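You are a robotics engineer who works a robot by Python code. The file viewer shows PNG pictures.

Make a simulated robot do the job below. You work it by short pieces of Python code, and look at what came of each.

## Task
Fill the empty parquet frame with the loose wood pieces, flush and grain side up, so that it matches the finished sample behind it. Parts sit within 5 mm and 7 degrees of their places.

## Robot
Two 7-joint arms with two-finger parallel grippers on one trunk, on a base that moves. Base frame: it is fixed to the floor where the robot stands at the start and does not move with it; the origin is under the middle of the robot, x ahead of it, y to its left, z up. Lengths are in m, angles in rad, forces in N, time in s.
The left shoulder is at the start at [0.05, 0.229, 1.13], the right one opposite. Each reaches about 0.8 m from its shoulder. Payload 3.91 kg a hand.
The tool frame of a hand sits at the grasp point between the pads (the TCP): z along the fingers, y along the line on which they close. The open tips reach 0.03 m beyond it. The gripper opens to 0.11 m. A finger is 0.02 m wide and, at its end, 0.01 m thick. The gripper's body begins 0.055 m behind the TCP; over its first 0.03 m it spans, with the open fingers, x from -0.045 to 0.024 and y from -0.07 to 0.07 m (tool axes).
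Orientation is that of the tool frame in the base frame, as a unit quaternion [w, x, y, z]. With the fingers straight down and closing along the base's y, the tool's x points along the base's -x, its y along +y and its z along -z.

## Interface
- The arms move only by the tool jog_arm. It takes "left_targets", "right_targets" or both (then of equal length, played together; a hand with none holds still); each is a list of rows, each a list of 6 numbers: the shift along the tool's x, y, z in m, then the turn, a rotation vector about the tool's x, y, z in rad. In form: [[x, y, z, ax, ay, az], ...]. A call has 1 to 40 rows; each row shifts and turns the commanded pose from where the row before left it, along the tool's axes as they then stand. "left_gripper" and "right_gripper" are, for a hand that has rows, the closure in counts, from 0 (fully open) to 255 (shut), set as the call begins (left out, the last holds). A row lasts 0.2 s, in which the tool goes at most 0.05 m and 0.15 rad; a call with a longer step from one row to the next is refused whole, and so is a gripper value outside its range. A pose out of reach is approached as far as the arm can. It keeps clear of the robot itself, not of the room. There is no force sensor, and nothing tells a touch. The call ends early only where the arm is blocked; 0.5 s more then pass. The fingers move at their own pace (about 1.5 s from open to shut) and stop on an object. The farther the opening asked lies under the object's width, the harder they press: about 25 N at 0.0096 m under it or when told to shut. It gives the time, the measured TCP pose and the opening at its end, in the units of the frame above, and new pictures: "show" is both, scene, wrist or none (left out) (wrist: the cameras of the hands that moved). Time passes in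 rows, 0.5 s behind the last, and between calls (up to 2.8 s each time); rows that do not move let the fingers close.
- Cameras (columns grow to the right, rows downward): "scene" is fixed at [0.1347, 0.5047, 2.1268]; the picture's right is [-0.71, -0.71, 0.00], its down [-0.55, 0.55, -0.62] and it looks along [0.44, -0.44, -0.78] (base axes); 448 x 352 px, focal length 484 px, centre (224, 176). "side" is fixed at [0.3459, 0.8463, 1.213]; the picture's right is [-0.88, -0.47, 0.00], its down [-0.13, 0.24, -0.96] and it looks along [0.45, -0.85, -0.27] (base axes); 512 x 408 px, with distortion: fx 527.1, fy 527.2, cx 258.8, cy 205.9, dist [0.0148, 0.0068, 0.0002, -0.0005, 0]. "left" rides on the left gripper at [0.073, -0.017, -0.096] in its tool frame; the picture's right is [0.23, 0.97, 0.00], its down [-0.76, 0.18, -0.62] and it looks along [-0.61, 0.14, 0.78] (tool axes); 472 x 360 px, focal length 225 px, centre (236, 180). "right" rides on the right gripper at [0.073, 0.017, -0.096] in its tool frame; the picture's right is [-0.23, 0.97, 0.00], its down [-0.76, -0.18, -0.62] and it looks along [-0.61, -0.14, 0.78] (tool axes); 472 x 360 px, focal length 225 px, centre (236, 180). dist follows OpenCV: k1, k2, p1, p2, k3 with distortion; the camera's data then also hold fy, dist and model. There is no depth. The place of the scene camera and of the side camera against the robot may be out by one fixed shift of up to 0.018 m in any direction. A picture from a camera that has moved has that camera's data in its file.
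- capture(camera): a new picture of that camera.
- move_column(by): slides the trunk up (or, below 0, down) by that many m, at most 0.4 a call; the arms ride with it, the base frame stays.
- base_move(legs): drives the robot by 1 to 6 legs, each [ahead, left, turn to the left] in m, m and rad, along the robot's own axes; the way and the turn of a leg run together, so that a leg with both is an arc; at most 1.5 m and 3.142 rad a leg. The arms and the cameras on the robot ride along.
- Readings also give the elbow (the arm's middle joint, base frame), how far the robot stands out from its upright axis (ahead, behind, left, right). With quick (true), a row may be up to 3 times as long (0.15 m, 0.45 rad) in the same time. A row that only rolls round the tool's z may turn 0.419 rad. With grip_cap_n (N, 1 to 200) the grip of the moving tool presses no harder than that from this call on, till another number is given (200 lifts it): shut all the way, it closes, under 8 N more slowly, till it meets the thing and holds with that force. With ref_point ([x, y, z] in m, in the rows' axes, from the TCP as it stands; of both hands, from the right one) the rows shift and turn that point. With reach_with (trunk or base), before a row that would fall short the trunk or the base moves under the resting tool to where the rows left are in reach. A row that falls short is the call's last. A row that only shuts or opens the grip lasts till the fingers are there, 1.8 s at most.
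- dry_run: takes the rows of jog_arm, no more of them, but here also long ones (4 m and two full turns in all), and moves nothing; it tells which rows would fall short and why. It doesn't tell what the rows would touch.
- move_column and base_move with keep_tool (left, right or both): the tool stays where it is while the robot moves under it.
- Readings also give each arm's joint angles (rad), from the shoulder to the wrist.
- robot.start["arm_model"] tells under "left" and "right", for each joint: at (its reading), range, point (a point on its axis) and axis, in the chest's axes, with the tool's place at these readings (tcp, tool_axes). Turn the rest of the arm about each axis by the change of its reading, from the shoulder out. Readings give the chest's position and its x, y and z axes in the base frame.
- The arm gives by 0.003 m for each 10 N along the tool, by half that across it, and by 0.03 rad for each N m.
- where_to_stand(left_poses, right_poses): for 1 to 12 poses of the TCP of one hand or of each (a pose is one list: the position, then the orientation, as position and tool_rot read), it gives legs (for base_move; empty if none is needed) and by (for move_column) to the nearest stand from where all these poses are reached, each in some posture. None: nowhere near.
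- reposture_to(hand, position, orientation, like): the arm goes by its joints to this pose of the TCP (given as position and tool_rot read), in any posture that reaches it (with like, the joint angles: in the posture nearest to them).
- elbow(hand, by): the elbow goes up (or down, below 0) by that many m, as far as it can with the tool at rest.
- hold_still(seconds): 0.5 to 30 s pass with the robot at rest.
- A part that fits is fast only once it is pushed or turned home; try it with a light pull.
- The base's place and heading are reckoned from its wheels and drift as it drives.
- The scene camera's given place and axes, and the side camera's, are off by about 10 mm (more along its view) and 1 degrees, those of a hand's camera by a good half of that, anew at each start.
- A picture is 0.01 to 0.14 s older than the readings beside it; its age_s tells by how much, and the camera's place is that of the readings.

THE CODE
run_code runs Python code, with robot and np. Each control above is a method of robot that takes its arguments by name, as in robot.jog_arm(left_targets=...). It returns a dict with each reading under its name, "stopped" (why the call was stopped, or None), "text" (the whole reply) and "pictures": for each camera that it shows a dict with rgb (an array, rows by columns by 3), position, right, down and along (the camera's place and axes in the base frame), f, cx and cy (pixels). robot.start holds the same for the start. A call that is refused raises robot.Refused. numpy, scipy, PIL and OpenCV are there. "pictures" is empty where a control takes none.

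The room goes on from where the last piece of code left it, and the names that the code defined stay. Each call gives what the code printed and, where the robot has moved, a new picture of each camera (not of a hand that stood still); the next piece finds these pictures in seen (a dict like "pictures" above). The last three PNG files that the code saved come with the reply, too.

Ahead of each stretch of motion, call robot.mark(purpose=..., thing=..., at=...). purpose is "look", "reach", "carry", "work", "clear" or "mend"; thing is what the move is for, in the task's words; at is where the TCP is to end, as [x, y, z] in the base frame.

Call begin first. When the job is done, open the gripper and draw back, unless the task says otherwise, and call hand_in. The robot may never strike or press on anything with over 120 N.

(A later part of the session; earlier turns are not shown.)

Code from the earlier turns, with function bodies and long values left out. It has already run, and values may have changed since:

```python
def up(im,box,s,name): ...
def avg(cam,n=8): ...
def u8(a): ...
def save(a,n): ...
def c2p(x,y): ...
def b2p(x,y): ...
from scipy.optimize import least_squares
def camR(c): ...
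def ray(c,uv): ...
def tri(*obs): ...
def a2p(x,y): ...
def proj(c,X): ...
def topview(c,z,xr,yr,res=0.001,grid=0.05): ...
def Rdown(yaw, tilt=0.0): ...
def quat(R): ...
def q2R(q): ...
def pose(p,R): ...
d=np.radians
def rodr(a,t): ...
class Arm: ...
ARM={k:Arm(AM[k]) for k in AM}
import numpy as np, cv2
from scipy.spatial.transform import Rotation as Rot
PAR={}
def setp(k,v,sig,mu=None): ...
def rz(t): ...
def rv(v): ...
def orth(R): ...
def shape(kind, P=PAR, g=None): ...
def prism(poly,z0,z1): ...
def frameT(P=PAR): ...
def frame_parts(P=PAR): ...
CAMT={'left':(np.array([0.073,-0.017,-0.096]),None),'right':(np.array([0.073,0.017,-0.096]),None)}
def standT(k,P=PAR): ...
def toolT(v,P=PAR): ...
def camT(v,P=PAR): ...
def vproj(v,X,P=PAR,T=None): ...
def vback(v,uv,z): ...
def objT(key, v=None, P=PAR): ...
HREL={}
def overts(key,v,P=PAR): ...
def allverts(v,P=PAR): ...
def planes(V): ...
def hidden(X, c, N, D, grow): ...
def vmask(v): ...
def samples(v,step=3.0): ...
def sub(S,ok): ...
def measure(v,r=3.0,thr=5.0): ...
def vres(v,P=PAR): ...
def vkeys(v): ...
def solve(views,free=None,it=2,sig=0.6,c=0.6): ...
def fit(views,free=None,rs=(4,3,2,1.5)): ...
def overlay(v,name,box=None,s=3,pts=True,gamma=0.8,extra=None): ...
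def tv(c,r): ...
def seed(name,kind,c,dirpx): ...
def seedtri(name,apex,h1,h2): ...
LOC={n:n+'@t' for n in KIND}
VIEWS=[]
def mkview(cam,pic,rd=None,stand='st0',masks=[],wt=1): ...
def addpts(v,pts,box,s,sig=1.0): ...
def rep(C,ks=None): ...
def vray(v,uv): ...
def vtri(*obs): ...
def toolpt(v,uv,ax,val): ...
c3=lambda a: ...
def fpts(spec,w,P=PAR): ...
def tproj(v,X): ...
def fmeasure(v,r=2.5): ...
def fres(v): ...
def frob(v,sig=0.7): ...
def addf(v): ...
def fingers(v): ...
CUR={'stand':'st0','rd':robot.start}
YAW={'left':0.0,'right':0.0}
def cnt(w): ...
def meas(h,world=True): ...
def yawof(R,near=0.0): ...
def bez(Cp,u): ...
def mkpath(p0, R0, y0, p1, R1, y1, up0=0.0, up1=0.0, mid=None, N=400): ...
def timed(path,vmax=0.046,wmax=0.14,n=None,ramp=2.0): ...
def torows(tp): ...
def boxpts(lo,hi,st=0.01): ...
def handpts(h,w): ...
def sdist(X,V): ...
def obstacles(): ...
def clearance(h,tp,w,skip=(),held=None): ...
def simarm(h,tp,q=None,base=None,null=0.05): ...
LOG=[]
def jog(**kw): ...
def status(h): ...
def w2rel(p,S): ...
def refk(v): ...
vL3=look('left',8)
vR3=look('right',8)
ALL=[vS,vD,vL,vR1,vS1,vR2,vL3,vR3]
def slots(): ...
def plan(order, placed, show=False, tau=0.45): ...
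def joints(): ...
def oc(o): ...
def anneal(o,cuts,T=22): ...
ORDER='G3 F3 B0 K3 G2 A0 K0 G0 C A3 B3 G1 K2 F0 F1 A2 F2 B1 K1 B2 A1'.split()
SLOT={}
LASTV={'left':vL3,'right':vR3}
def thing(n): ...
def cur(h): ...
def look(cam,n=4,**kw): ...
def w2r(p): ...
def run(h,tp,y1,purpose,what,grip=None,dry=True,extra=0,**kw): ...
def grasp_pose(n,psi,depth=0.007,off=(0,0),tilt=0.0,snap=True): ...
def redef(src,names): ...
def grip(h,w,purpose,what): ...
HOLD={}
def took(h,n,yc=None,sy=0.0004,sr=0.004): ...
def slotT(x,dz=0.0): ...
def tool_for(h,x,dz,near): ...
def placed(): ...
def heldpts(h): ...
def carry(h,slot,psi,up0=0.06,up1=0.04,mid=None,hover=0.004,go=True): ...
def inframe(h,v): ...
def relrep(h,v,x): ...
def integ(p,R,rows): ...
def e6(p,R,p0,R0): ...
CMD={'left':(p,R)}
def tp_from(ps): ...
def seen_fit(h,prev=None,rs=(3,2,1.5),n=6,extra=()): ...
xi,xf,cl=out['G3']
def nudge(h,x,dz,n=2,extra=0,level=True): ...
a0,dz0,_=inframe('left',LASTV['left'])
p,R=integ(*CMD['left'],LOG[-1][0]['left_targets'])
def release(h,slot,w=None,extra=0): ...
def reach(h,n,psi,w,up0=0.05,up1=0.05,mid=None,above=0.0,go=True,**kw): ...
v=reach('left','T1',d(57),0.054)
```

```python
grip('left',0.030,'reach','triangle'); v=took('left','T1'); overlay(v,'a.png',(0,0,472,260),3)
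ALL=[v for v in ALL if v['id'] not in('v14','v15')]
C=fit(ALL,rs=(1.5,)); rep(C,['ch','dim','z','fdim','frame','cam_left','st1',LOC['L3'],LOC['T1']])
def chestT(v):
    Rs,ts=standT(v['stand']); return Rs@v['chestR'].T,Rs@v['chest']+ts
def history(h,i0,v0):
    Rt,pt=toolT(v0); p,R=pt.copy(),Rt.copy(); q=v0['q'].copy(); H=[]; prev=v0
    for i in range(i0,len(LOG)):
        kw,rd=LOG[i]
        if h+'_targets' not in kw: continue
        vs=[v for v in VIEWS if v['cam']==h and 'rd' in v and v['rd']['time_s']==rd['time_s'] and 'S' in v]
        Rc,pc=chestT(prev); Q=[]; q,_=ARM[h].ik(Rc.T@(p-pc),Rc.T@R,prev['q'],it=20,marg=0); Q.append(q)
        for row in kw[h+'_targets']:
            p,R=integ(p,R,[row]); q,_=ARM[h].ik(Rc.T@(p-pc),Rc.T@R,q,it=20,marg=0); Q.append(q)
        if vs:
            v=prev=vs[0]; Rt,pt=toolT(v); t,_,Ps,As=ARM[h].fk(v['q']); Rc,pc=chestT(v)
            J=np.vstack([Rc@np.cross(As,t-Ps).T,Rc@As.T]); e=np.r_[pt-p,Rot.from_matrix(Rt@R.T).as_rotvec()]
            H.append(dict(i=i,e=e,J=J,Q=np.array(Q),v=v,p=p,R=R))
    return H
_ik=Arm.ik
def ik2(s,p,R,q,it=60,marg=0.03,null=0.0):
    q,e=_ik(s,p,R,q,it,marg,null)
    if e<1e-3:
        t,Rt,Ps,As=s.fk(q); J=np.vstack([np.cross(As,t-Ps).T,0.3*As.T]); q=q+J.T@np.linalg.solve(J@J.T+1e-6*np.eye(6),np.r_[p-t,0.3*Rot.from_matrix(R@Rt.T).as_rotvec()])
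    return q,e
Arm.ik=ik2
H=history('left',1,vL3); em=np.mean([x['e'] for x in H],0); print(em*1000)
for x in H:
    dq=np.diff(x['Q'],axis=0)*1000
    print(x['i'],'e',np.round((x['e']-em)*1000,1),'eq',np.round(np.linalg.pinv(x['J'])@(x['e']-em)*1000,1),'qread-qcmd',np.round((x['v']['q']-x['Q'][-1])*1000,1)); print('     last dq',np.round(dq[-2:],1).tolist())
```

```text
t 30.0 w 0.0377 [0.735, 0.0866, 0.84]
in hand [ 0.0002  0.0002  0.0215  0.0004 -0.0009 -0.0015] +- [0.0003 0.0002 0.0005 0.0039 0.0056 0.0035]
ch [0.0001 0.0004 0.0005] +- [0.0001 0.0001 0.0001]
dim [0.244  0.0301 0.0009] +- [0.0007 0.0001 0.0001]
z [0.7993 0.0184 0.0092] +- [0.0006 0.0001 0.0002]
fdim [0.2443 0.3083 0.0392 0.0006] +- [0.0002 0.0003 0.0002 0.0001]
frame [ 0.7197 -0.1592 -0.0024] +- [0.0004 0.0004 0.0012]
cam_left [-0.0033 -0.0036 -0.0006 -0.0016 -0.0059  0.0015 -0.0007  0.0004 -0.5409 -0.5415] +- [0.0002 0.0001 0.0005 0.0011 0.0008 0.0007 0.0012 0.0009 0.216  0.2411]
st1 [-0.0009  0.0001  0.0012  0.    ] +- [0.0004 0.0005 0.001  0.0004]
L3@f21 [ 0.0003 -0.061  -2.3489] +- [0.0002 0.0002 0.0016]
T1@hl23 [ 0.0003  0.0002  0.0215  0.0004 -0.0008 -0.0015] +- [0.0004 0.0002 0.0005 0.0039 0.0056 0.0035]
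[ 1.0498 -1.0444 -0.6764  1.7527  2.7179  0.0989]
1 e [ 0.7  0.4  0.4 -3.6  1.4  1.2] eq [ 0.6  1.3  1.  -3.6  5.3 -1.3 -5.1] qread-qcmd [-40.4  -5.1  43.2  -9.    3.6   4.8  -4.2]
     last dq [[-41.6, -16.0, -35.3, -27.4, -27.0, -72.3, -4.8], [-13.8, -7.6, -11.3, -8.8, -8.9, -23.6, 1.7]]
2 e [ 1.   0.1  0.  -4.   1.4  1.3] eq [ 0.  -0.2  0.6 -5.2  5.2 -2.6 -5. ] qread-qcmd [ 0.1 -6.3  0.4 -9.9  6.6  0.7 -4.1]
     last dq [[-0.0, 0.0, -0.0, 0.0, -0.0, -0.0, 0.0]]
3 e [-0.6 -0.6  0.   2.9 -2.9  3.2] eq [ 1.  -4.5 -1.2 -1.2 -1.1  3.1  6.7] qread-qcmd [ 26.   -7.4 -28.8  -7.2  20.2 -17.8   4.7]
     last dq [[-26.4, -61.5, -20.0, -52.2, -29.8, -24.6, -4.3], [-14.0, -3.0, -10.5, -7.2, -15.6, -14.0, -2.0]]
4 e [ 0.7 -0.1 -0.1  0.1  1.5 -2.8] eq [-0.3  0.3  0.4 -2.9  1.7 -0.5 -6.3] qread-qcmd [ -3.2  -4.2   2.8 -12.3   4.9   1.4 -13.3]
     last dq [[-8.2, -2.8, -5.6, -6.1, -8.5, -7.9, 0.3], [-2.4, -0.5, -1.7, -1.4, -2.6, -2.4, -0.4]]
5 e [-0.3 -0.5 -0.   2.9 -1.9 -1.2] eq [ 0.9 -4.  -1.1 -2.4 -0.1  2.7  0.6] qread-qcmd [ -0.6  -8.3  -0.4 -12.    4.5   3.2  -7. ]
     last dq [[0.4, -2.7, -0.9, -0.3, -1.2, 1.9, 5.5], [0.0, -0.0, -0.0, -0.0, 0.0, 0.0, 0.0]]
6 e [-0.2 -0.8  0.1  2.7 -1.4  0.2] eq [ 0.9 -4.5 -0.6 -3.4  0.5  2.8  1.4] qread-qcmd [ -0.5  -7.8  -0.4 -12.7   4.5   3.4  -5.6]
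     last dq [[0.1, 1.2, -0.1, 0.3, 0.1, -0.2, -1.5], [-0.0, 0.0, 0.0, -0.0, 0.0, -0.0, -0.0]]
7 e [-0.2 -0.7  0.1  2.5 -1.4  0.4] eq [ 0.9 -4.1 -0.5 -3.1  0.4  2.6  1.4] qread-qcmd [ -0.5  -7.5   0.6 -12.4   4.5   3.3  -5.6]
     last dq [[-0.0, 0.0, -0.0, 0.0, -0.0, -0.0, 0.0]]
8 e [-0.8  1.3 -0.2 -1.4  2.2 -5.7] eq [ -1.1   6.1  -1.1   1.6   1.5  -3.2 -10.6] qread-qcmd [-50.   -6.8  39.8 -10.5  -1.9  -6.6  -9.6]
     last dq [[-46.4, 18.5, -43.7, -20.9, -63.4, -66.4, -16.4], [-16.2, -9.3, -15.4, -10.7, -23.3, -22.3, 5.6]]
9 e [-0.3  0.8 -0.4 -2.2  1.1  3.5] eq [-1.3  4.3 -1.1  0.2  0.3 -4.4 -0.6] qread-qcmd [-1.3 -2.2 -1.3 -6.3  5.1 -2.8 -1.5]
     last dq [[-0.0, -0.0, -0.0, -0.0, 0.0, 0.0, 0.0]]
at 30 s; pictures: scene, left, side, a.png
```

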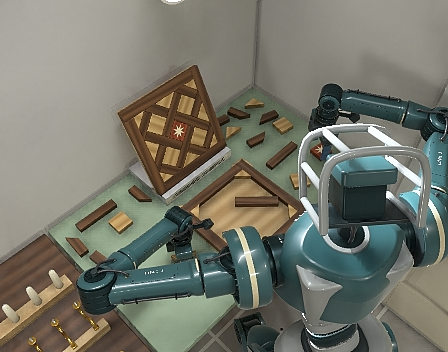

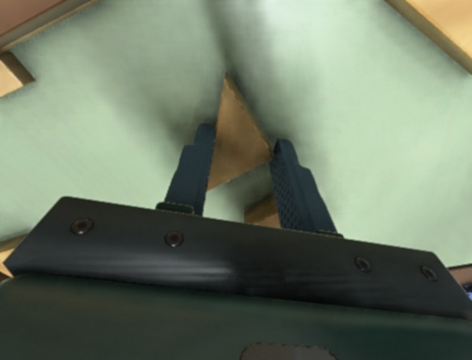

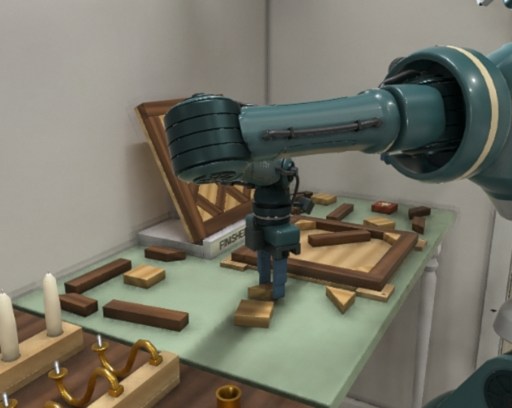

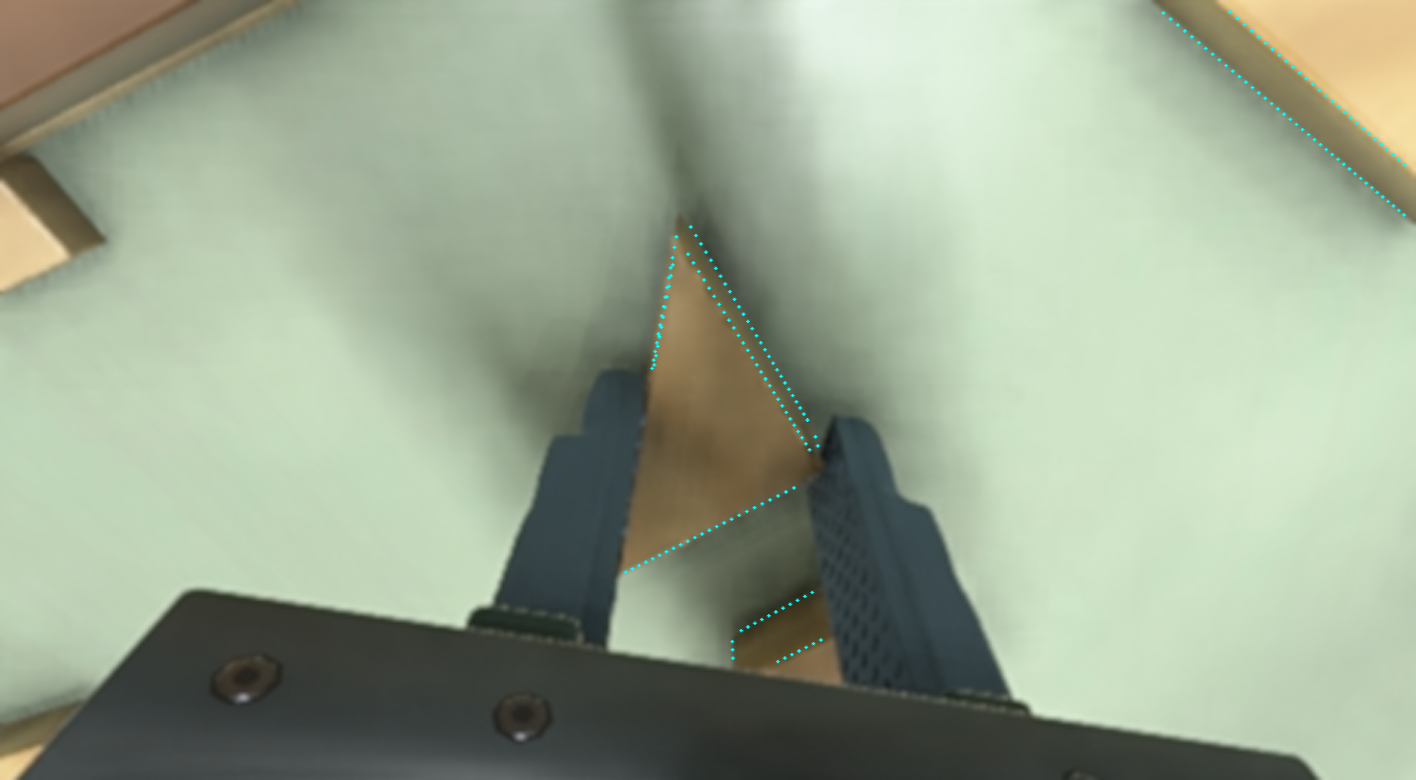

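```python
ANCH={'left':1,'right':1}; OBS={'left':[],'right':[]}
def delta(h,upto=None):
    p,R=np.zeros(3),np.eye(3)
    for kw,rd in LOG[ANCH[h]:upto]:
        if h+'_targets' in kw: p,R=integ(p,R,kw[h+'_targets'])
    return p,R
for x in H: OBS['left'].append((x['i']+1,x['v']))
OBS['left'].append((1,vL3)); OBS['right'].append((1,vR3))
def cmdfit(h,verbose=False):
    D=[];A=[]; seenk=set()
    for i,v in OBS[h]:
        if i<ANCH[h] or v.get('touch') or v['stand']!=CUR['stand']: continue
        dp,dR=delta(h,i); key=tuple(np.round(dp,5))
        if key in seenk: continue
        seenk.add(key); D.append((dp,dR)); A.append(toolT(v))
    R0=A[-1][0]@D[-1][1].T; p0=A[-1][1]-R0@D[-1][0]
    def res(x):
        Rx=rv(x[3:])@R0; return np.array([np.r_[(a[1]-(p0+x[:3]+Rx@dd[0])),Rot.from_matrix(a[0]@(Rx@dd[1]).T).as_rotvec()] for a,dd in zip(A,D)])
    sg=np.array([0.0007,0.0007,0.0004,0.0025,0.0025,0.004]); wt=0.96**np.arange(len(A))[::-1]
    x=least_squares(lambda x:(res(x)/sg*wt[:,None]).ravel(),np.zeros(6),x_scale=1e-3).x
    if verbose: print(np.round(res(x)[-verbose:]*1000,1))
    dp,dR=delta(h); Rx=rv(x[3:])@R0; return p0+x[:3]+Rx@dp,Rx@dR,res(x)[-1]
def cur(h):
    p,R,e=cmdfit(h); return p+[0,0,e[2]*0.8],R
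_look=look
def look(cam,n=4,**kw):
    v=_look(cam,n,**kw)
    if cam in CAMT: OBS[cam].append((len(LOG),v))
    return v
cmdfit('left',20)
ALLV=lambda:None
carry('left','F3',d(0),up0=0.06,up1=0.04,hover=0.004)
def hoverfit(h,slot,name='a.png'):
    k=LOC[HOLD[h]]; prev=[v for v in ALL if k in v['objs'] and v['cam']==h]; v=look(h,6)
    fit([v],free=lambda q:q==v['id'],rs=(4,2.5)); C=fit([v]+prev,free=lambda q:q in(v['id'],k),rs=(2,1.5)); ALL.append(v)
    r=vres(v); o=v['S']['o']; print('in hand',PAR[k],'res held %.2f rest %.2f'%(np.median(np.abs(r[o==8+v['objs'].index(k)])),np.median(np.abs(r[o!=8+v['objs'].index(k)]))))
    if name: overlay(v,name,(0,0,472,260),3)
    cmdfit(h,1); return v
v=hoverfit('left','F3'); relrep('left',v,plan(ORDER,placed())[0]['F3'][0]);
```

```text
[[ 1.2  0.1  0.1 -3.5  2.6  0.7]
 [-0.4 -0.7  0.1  3.1 -1.7  2.7]
 [ 0.9 -0.3 -0.1  0.2  2.7 -3.3]
 [-0.  -0.7  0.   3.  -0.7 -1.7]
 [ 0.  -1.   0.1  2.9 -0.2 -0.2]
 [-0.3  1.1 -0.6 -1.3  3.4 -6.2]
 [-0.8  1.   0.4 -1.6 -1.5 -0.6]]
F3 end [ 0.62 -0.07  0.05] slide [-2.75 -1.01 -0.11] clear 1.81
yaw [57.264   0.0042] {}
13 rows; err [-0.8 -0.   0.9] [ 3.6 -1.7  1.1] w 0.0377 q [1.456, 0.319, -1.646, 1.602, -1.679, 1.466, -1.302] el [0.7844, 0.0327, 1.0947] cz 1.1314
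in hand [ 0.0005  0.0002  0.0214  0.0011 -0.0009 -0.0042] res held 0.26 rest 0.22
[[-0.8  0.6  1.1  4.3 -2.4  2.6]]
piece off target mm/mrad [-1.15  0.76  4.92] above floor 23.56 tilt [-2.8 -3.2]
at 33 s; pictures: scene, left, side, a.png
```

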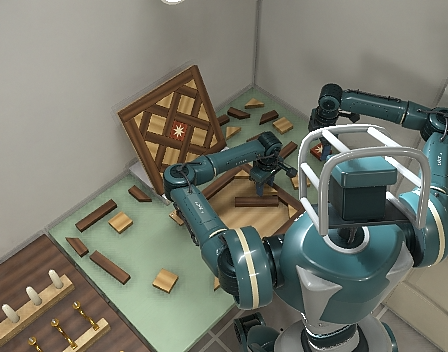

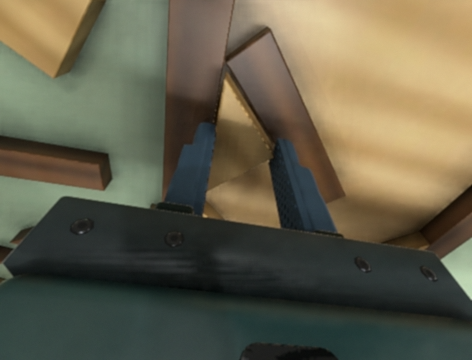

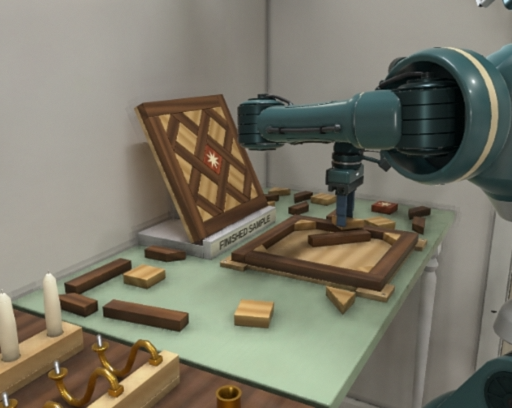

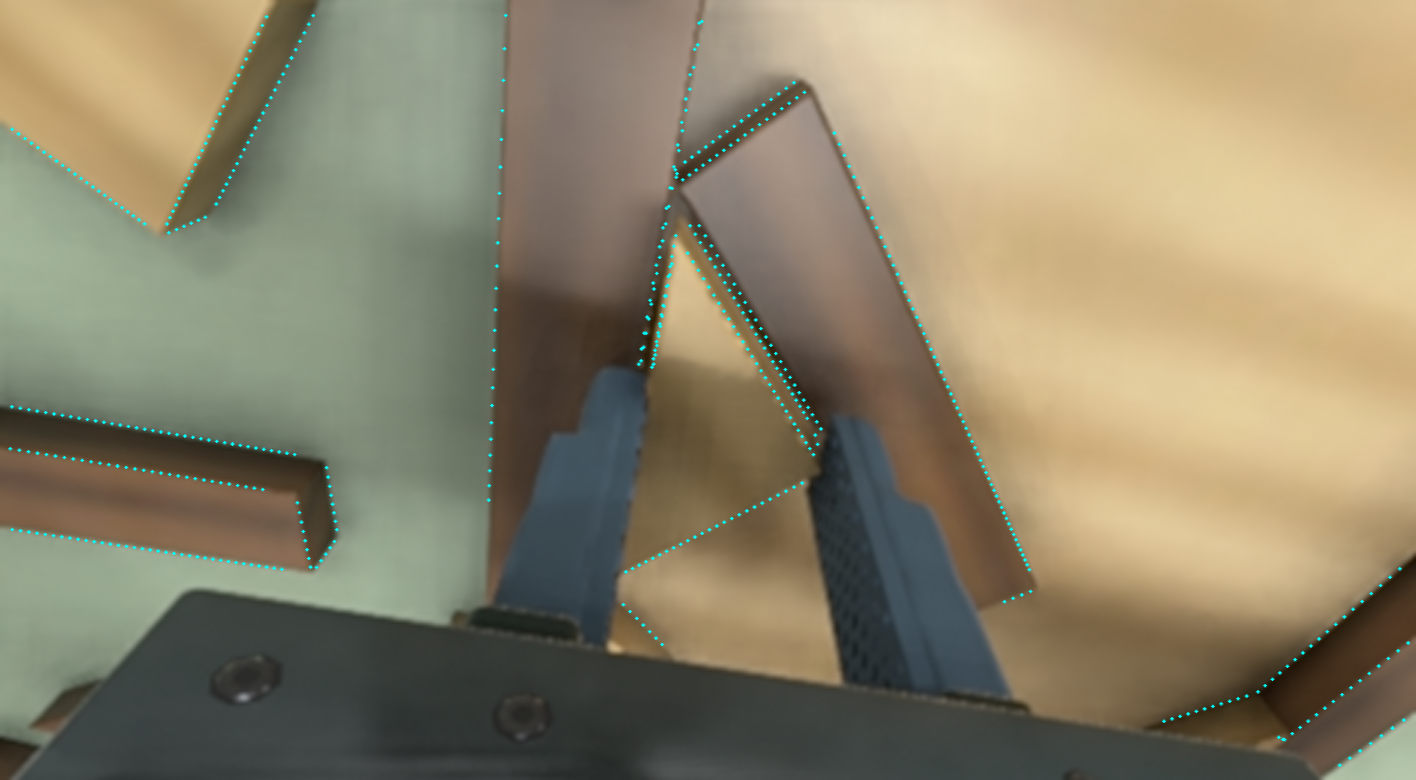

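```python
def endheight(h,x,gap=0.0008,opening=0.011):
    # lowest height of the piece's underside above the floor at which the fingertips stay over what is laid
    p,R,y=tool_for(h,x,0.0,YAW[h]); w=CUR['rd'][h+'_width']/2; top=PAR['z'].sum()
    X=np.vstack([boxpts((-0.0115,min(s*(w-0.001),s*(w+0.012+opening/2)),0.0299),(0.0115,max(s*(w-0.001),s*(w+0.012+opening/2)),0.03),0.0015) for s in(1,-1)])@R.T+p
    Y=X.copy(); Y[:,2]=top-0.009; O=frame_parts()+[overts(LOC[n],None) for n in SLOT.values()]
    over=np.min([sdist(Y,V) for V in O],0)<0.0005
    return max(0.0005,top+gap-X[over,2].min()) if over.any() else 0.0005
def lower(h,slot,scale=1.25,over=0.0):
    out,_=plan(ORDER,placed(),slot); xi,xf,cl=out[slot]; th=PAR['z'][1]; xi=xf+(xi-xf)*scale; he=endheight(h,xf); xe=xf+(xf-xi)*over
    print('end height',he)
    m=min(he+0.003,th-0.003) if he>0.004 else 0.008
    W=[cur(h)]+[tool_for(h,x,dz,YAW[h])[:2] for x,dz in((xi,th+0.001),(xi,max(m,th-0.005)),(xi*0.7+xe*0.3,(m+he)/2),(xi*0.25+xe*0.75,he+0.0003),(xe,he))]
    run(h,tp_from(W),YAW[h],'carry',thing(HOLD[h]),dry=False,extra=1)
    return xf
def check(h,xf,name='a.png'):
    v=look(h,6); fit([v],free=lambda q:q==v['id'],rs=(3,2,1.5)); ALL.append(v); k=LOC[HOLD[h]]
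    r=vres(v); o=v['S']['o']; print('res held %.2f rest %.2f'%(np.median(np.abs(r[o==8+v['objs'].index(k)])),np.median(np.abs(r[o!=8+v['objs'].index(k)]))))
    relrep(h,v,xf); cmdfit(h,1)
    if name: overlay(v,name,(0,0,472,260),3)
    return v
xf=lower('left','F3'); v=check('left',xf)
```

```text
F3 end [ 0.62 -0.07  0.05] slide [-2.75 -1.01 -0.11] clear 1.81
end height 0.009460065069136325
6 rows; err [-0.5  0.5  0.7] [-1.1 -5.8 -1.5] w 0.0377 q [1.435, 0.312, -1.66, 1.593, -1.702, 1.443, -1.307] el [0.7822, 0.0284, 1.0911] cz 1.1315
res held 0.29 rest 0.21
piece off target mm/mrad [1.27 0.4  1.09] above floor 10.17 tilt [-6.   1.1]
[[ 0.9  0.4  1.3 -0.3 -5.3  0.7]]
at 34 s; pictures: scene, left, side, a.png
```

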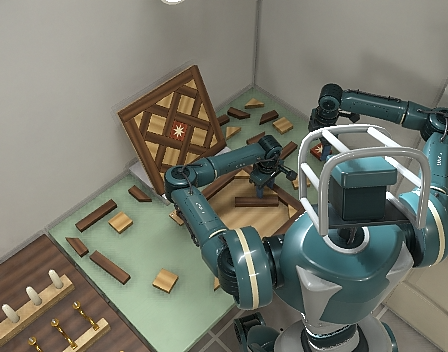

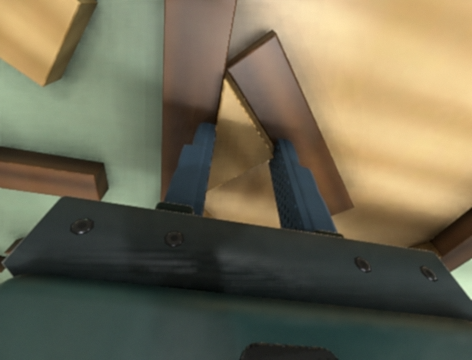

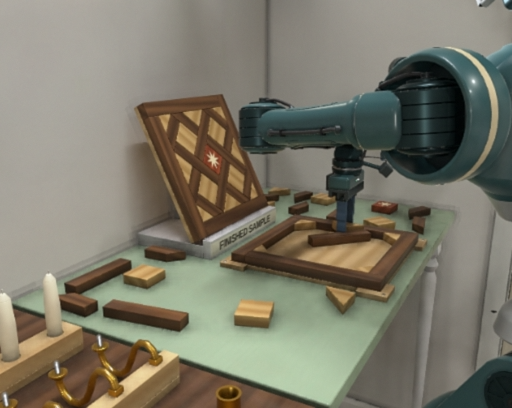

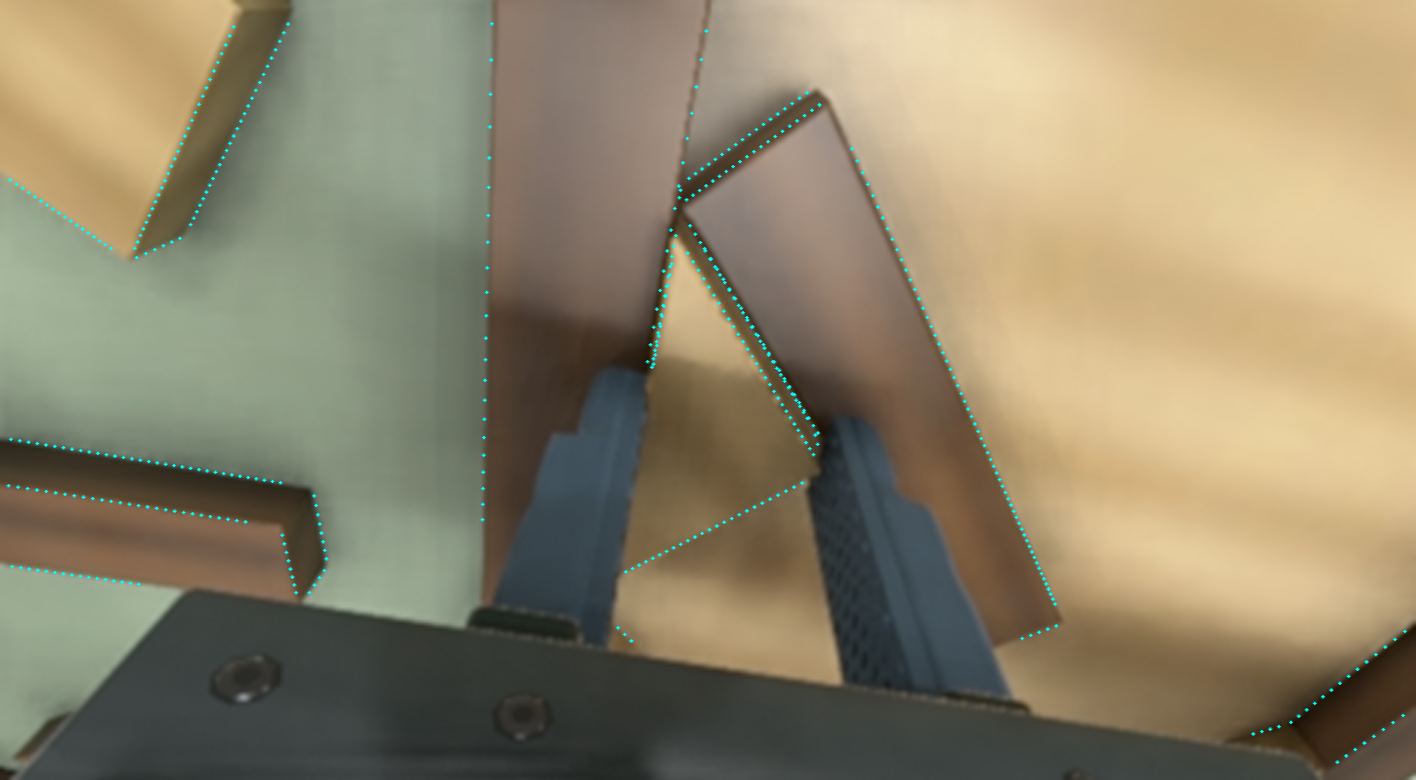

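```python
def slide(h,dx,dy,dyaw=0.0,dz=0.0,n=1,extra=1,purpose='carry'):
    p,R=cur(h); Rf,_=frameT(); dd=Rf@np.array([dx,dy,dz])
    W=[(p+dd*s,rz(dyaw*s)@R) for s in np.linspace(0,1,n+1)]
    return run(h,tp_from(W),YAW[h],purpose,thing(HOLD[h]) if HOLD.get(h) else 'wood piece',dry=False,extra=extra)
slide('left',-0.0012,-0.0004,0,-0.0005); v=check('left',xf)
```

```text
2 rows; err [0.2 0.8 1.3] [-2.3 -5.  -1.9] w 0.0377 q [1.435, 0.311, -1.66, 1.595, -1.703, 1.443, -1.304] el [0.7832, 0.0291, 1.0881] cz 1.1315
res held 0.18 rest 0.20
piece off target mm/mrad [-0.05 -0.14  0.5 ] above floor 10.21 tilt [-6.1  1.5]
[[ 0.6  0.2  1.5 -0.  -4.8 -0.1]]
at 35 s; pictures: scene, side, a.png
```

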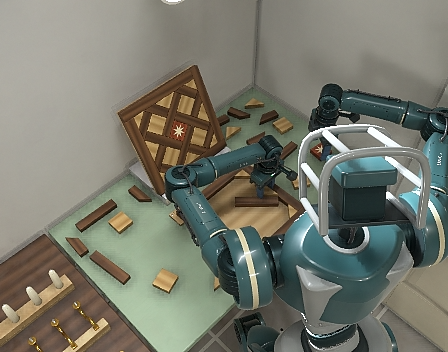

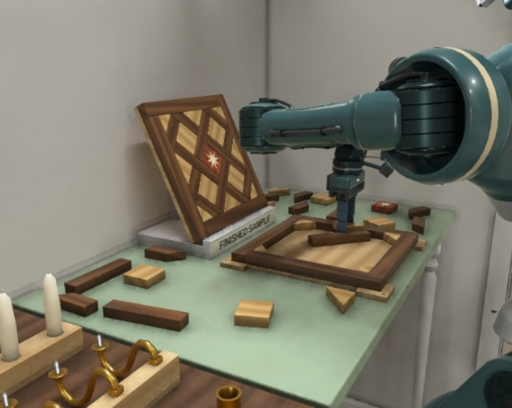

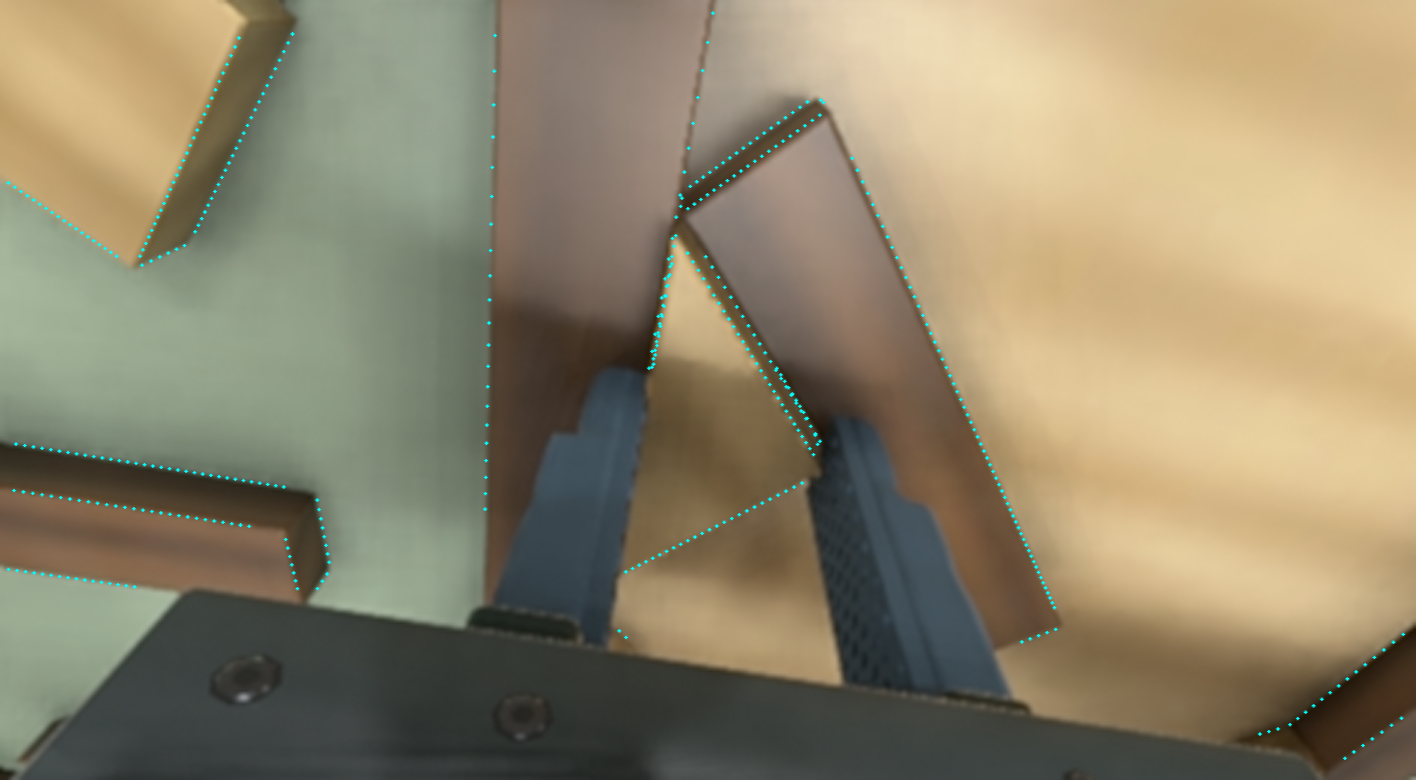

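```python
v=release('left','F3'); overlay(v,'a.png',(100,0,400,230),4); overlay(v,'b.png',(100,0,400,230),4,pts=False)
tp=reach('left','S1',d(178),0.046,depth=0.006,go=False)
```

```text
t 35.5 w 0.0488 [0.7201, -0.2618, 0.859]
F3 rests at [0.73 0.23 9.98] moved [0.16 0.16 8.18] res [0.29]
yaw [  0.0042 178.0738] {'S1': (0.0081, 23)}
at 36 s; pictures: scene, left, side, a.png, b.png
```

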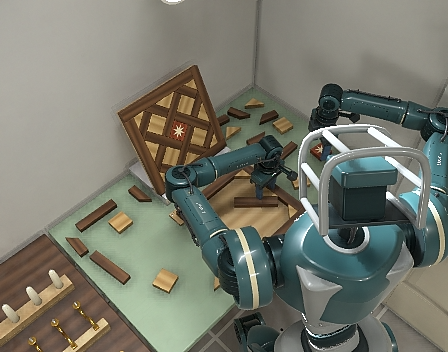

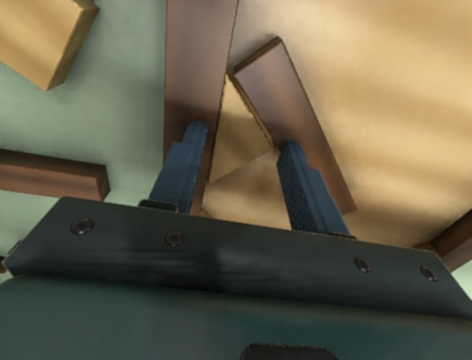

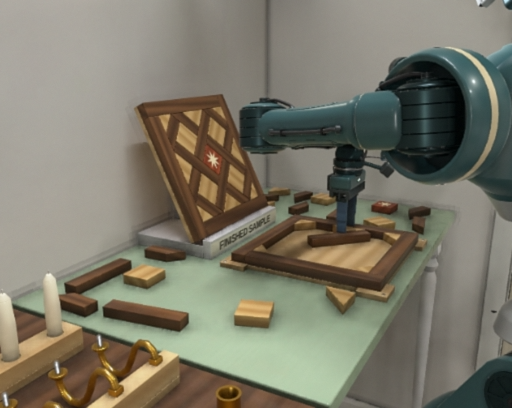

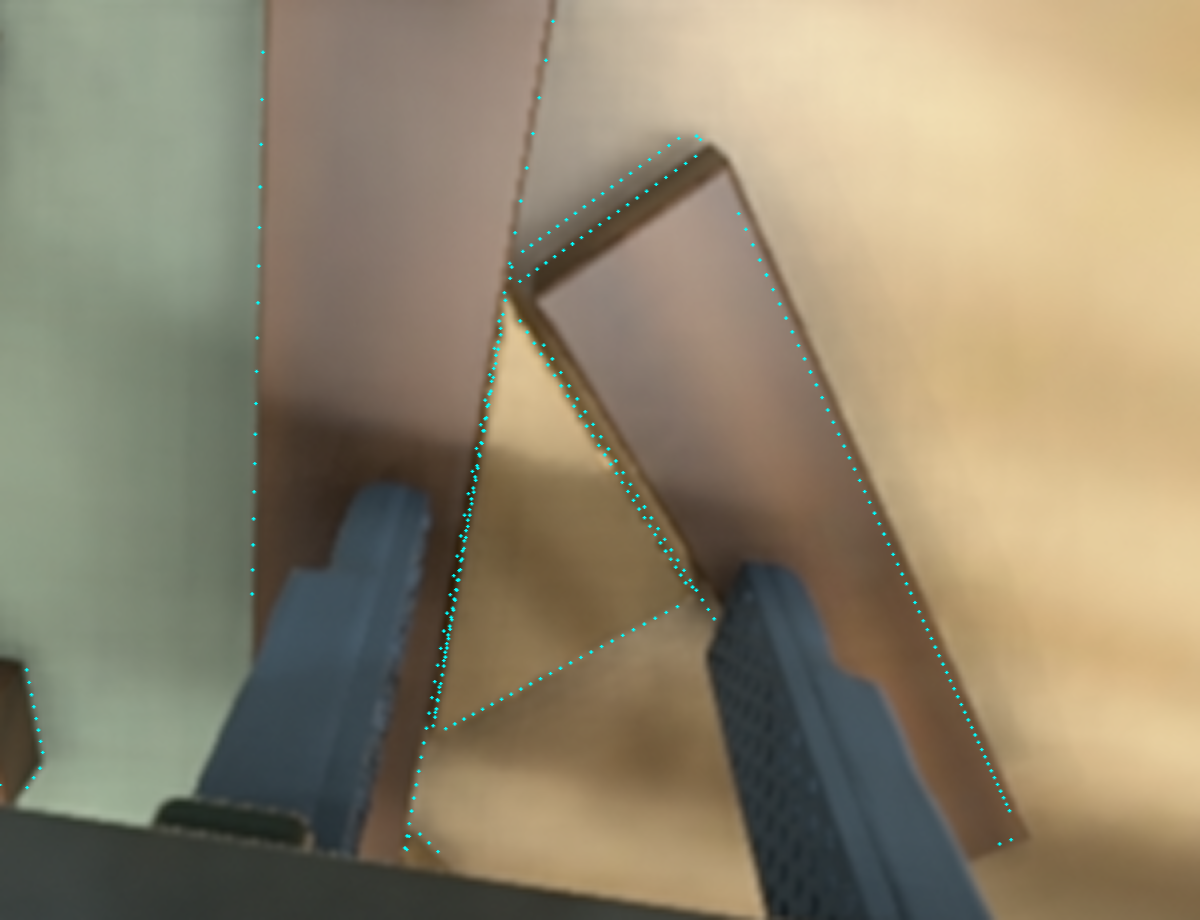

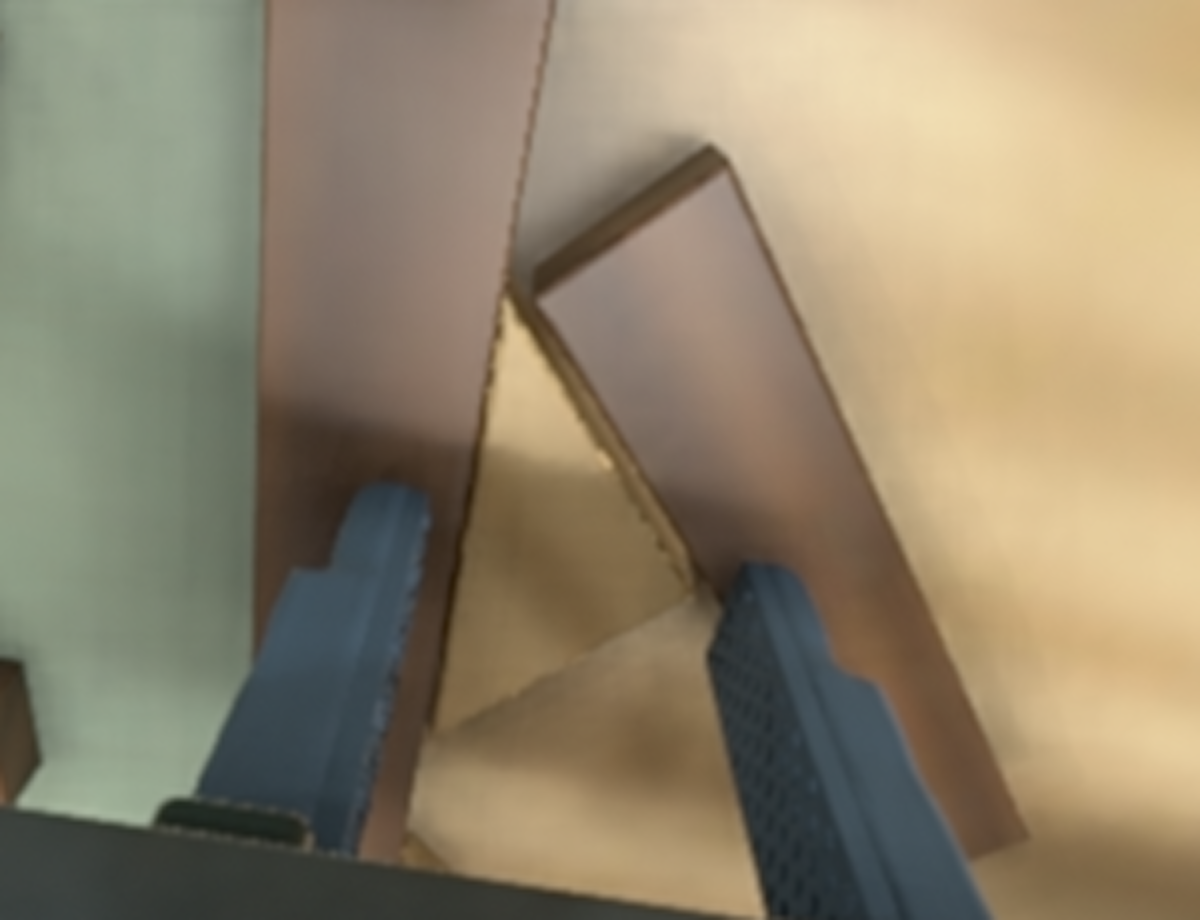

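```python
def remeasure(v,n,guess=None,sig=(0.004,0.004,0.05),rs=(6,4,3,2,1.5)):
    old=LOC[n]; k=n+'@f'+str(len(VIEWS))+'m%d'%len(PAR); setp(k,PAR[old]+(0 if guess is None else np.array(guess)),sig); LOC[n]=k
    v['objs']=[k if q==old else q for q in v['objs']]
    fit([v],free=lambda q:q==k,rs=rs); C=fit([v],free=lambda q:q in(k,v['id']),rs=(1.5,)); print(n,'moved',np.round((PAR[k]-PAR[old])*1000,2),'+-',np.round(C[k]*1000,2))
v=ALL[-1]; remeasure(v,'L3',[0.002,0.004,0])
C=fit([v],free=lambda q:q in(LOC['L3'],LOC['T1'],v['id']),rs=(2,1.5))
for s,n in SLOT.items(): e=PAR[LOC[n]]-slots()[s][1]; e[2]=(e[2]+np.pi/4)%(np.pi/2)-np.pi/4; print(s,np.round(e*1000,2))
overlay(v,'a.png',(100,0,400,230),4)
for u in ALL[-4:]:
    Rt,pt=toolT(u); print(u['id'],'tip above top %.2f'%((pt[2]-0.03-PAR['z'].sum())*1000),pt,PAR[u['id']],u['pr'],u['pc'])
cmdfit('left',6);
D1=avg('side',8); up(u8(D1['rgb']),(290,180,410,260),10,'b.png')
```

```text
L3 moved [ 0.67  3.49 -0.45] +- [0.13 0.09 1.39]
G3 [0.71 3.57 7.42]
F3 [0.44 0.3  5.77]
v24 tip above top 15.01 [ 0.7222 -0.2596  0.872 ] [-0.0002  0.0008  0.0003 -0.0004 -0.001   0.0005] [ 0.723  -0.261   0.8718] [ 0.7231 -0.2614  0.8717]
v25 tip above top 1.62 [ 0.7218 -0.2609  0.8586] [ 0.0008  0.0003 -0.      0.0009 -0.0012  0.0015] [ 0.7208 -0.2614  0.8586] [ 0.7228 -0.2623  0.8587]
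v26 tip above top 1.66 [ 0.7205 -0.2614  0.8586] [ 0.0003 -0.0001 -0.0007  0.0011 -0.0009  0.0011] [ 0.7206 -0.2615  0.8591] [ 0.7212 -0.2625  0.8599]
v27 tip above top 1.60 [ 0.7197 -0.2618  0.8586] [ 0.0001 -0.0001 -0.0006  0.001  -0.0006  0.0001] [ 0.7201 -0.2618  0.859 ] [ 0.7208 -0.2628  0.8599]
[[-0.2 -1.1 -0.7  4.8  1.4 -0.5]
 [-0.4  0.9 -0.9  0.6  5.  -6.5]
 [-0.7  0.5 -0.1  0.3  0.1 -0.8]
 [-1.1  0.5  0.5  5.8 -1.   2. ]
 [ 0.8  0.4  0.9  0.4 -4.6  0.5]
 [ 0.6  0.2  1.5 -0.  -4.8 -0.1]]
at 36 s; pictures: a.png, b.png
```

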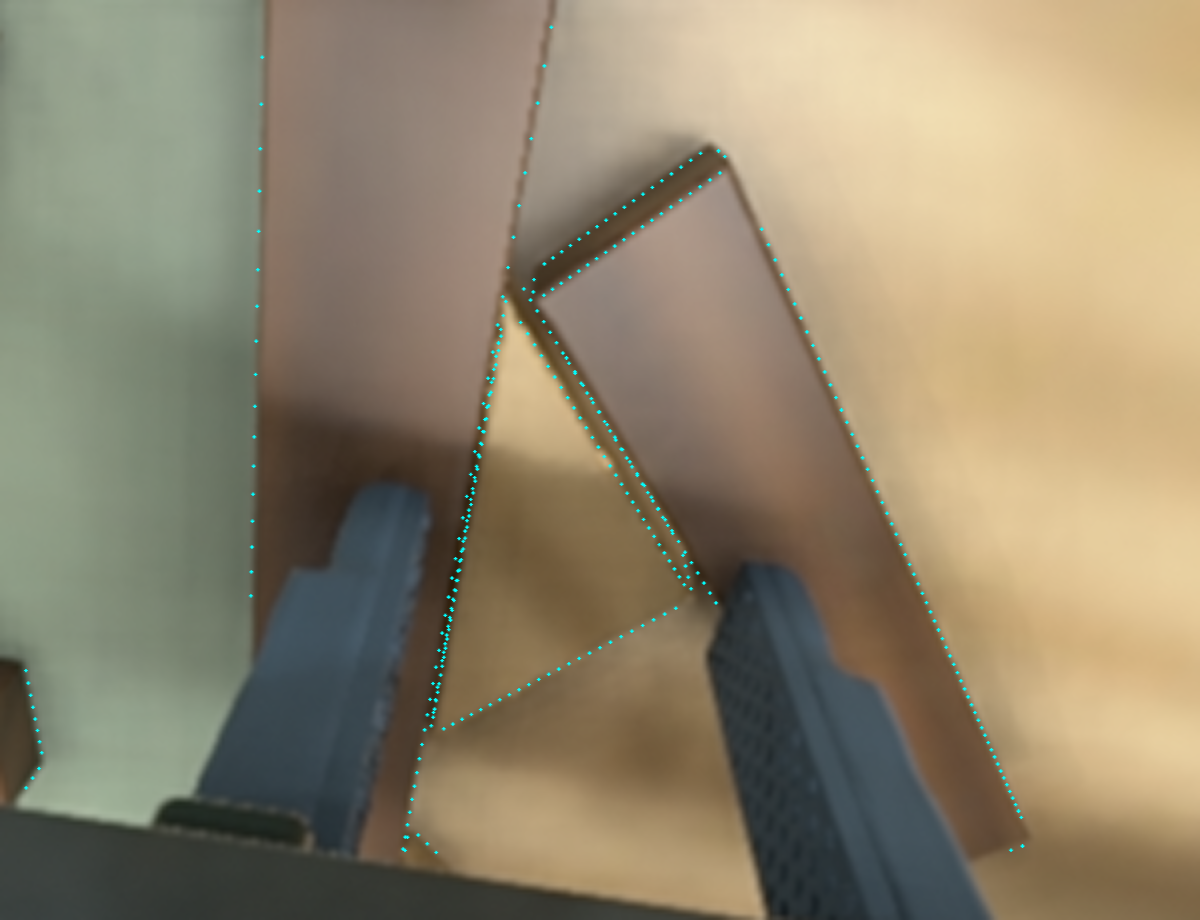

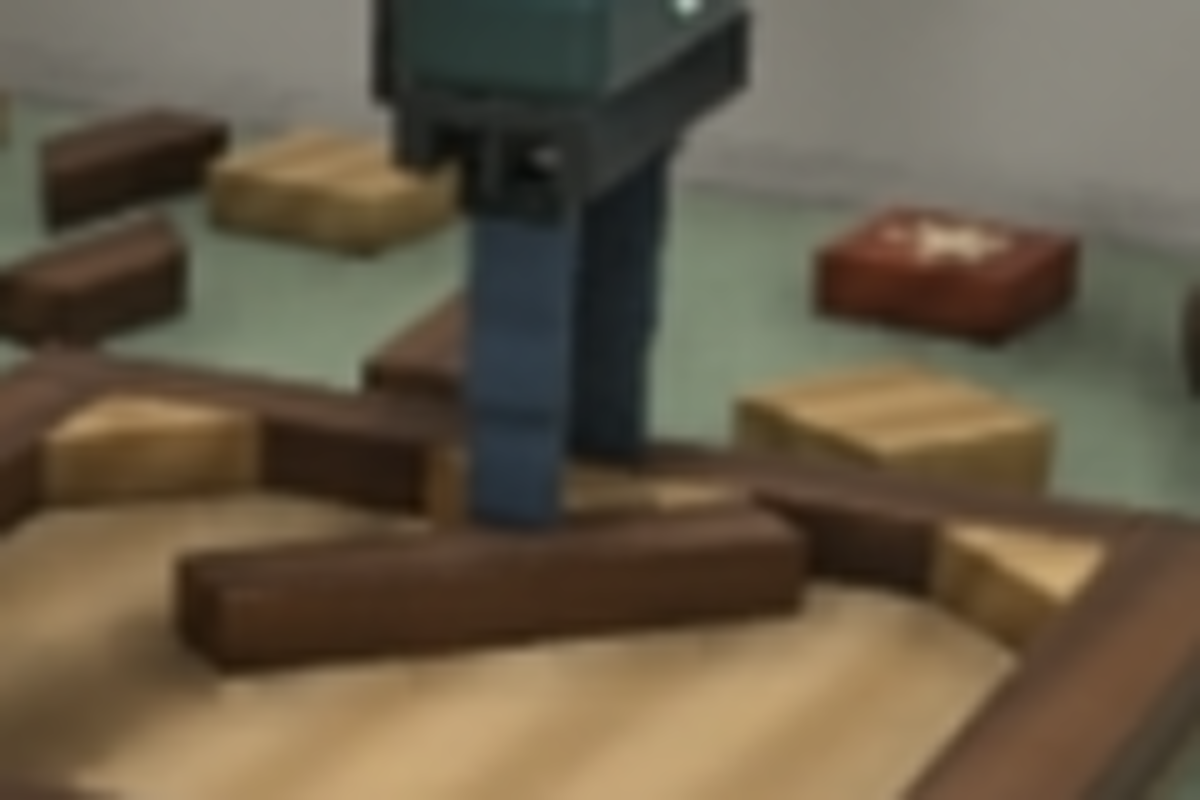

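```python
for u in ALL[-3:]: u['touch']=True
grip('left',0.0395,'mend','long bar')
v=look('left',6); v['touch']=True; ALL.append(v); remeasure(v,'L3',[-0.0005,-0.003,0])
def slotrep():
    o=[]
    for s,n in SLOT.items(): e=PAR[LOC[n]]-slots()[s][1]; e[2]=(e[2]+np.pi/4)%(np.pi/2)-np.pi/4; o.append('%s %s'%(s,np.round(e*1000,1)))
    print('; '.join(o))
slotrep(); overlay(v,'a.png',(100,0,400,230),4);
```

```text
t 36.1 w 0.0402 [0.7203, -0.2631, 0.8589]
L3 moved [-0.01 -3.71 -3.56] +- [0.15 0.1  1.42]
G3 [ 0.7 -0.1  3.9]; F3 [0.4 0.3 5.8]
at 36 s; pictures: scene, left, side, a.png
```

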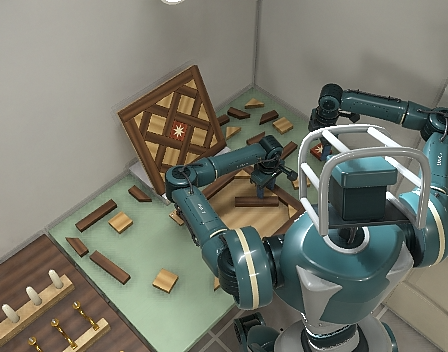

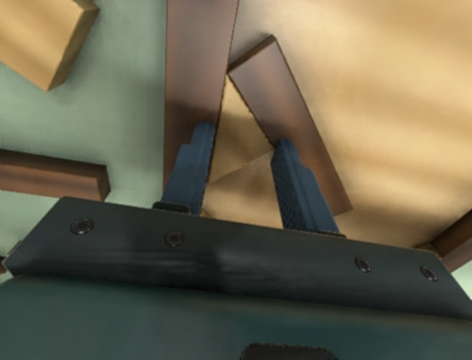

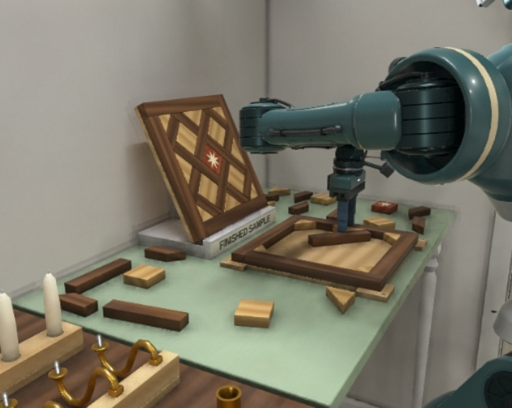

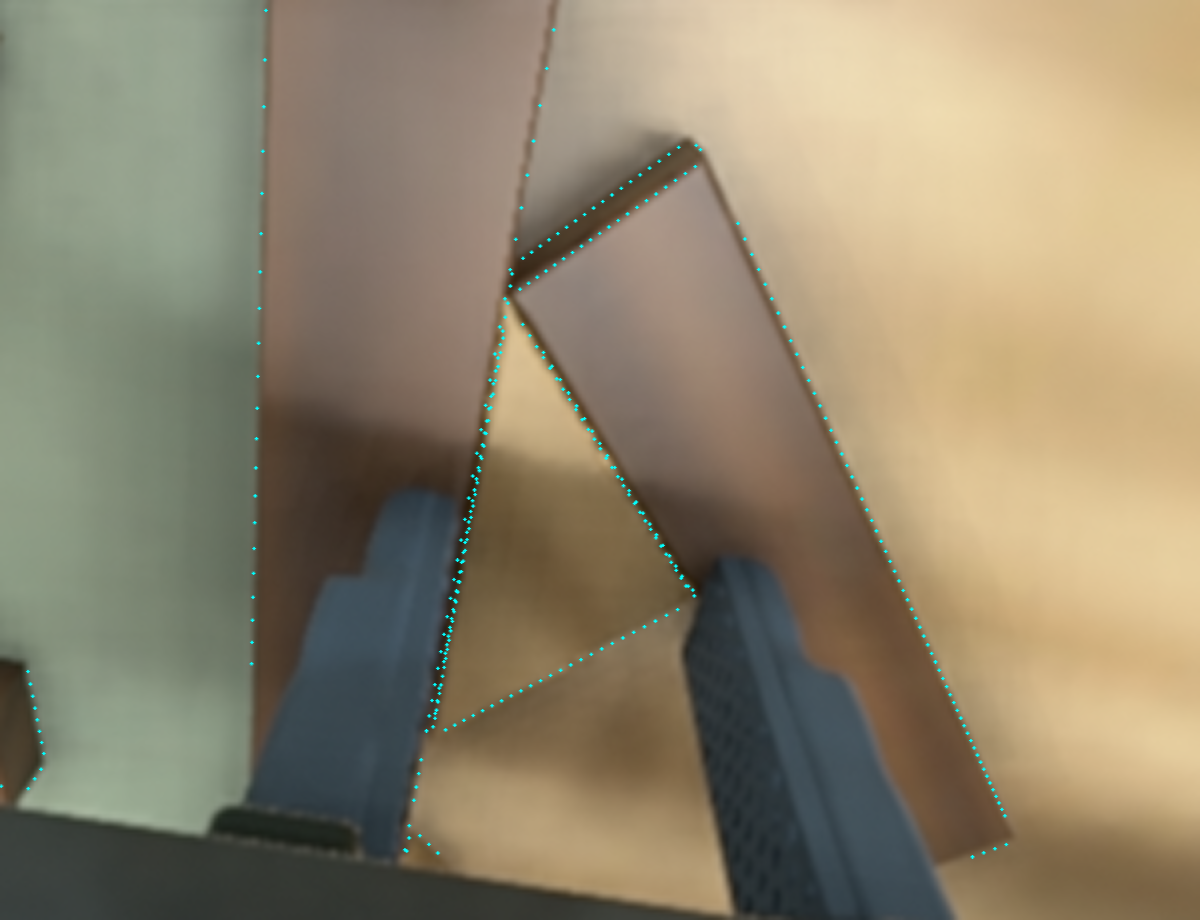

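```python
TIP=0.0316
def grasp_pose(n,psi,depth=0.007,off=(0,0),tilt=0.0):
    a=PAR[LOC[n]]; y=a[2]+np.round((psi-a[2])/(np.pi/2))*np.pi/2; R=Rdown(y,tilt)
    tip=np.r_[a[:2]+rz(a[2])[:2,:2]@np.array(off),PAR['z'][0]+PAR['z'][1]-depth]
    return tip-TIP*R[:,2],R,y
def endheight(h,x,gap=0.0013,opening=0.011):
    p,R,y=tool_for(h,x,0.0,YAW[h]); w=CUR['rd'][h+'_width']/2; top=PAR['z'].sum()
    X=np.vstack([boxpts((-0.012,min(s*(w-0.001),s*(w+0.013+opening/2)),TIP-0.0001),(0.012,max(s*(w-0.001),s*(w+0.013+opening/2)),TIP),0.0015) for s in(1,-1)])@R.T+p
    Y=X.copy(); Y[:,2]=top-0.009; O=frame_parts()+[overts(LOC[n],None) for n in SLOT.values()]
    over=np.min([sdist(Y,V) for V in O],0)<0.0005
    return max(0.0005,top+gap-X[over,2].min()) if over.any() else 0.0005
def reach(h,n,psi,w,up0=0.05,up1=0.05,mid=None,above=0.0,go=True,name='b.png',**kw):
    p1,R1,y1=grasp_pose(n,psi,**kw); p1=p1+[0,0,above]
    tp=timed(mkpath(*cur(h),YAW[h],p1,R1,y1,up0,up1,mid),ramp=2.5)
    print('yaw',np.degrees([YAW[h],y1]),clearance(h,(tp[0][3:],tp[1][3:]),w or CUR['rd'][h+'_width']))
    if not go: return tp
    if run(h,tp,y1,'reach',thing(n),grip=w) is None: return None
    v=look(h,6); fit([v],free=lambda q:q in(v['id'],),rs=(4,2.5,1.5)); ALL.append(v)
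    p1,R1,y1=grasp_pose(n,psi,**kw); Rt,pt=toolT(v); print('off grasp (tool axes)',np.round(Rt.T@(pt-p1)*1000,1),np.round(Rot.from_matrix(R1.T@Rt).as_rotvec()*1000,1),'res %.2f'%np.median(np.abs(vres(v))))
    if name: overlay(v,name,(0,0,472,260),3)
    return v
v=reach('left','S1',d(178),None,off=(-0.004,0))
```

```text
yaw [  0.0042 178.0738] {'S1': (0.0052, 23)}
27 rows; err [ 0.5  2.3 -0.7] [-2.  -2.   0.8] w 0.0395 q [1.337, 1.358, -1.637, 1.054, -1.463, 1.288, 0.195] el [0.715, 0.333, 1.1119] cz 1.1331
off grasp (tool axes) [ 1.6 -2.4  1.4] [-3.2  1.6 -3.3] res 0.28
at 42 s; pictures: scene, left, side, b.png
```

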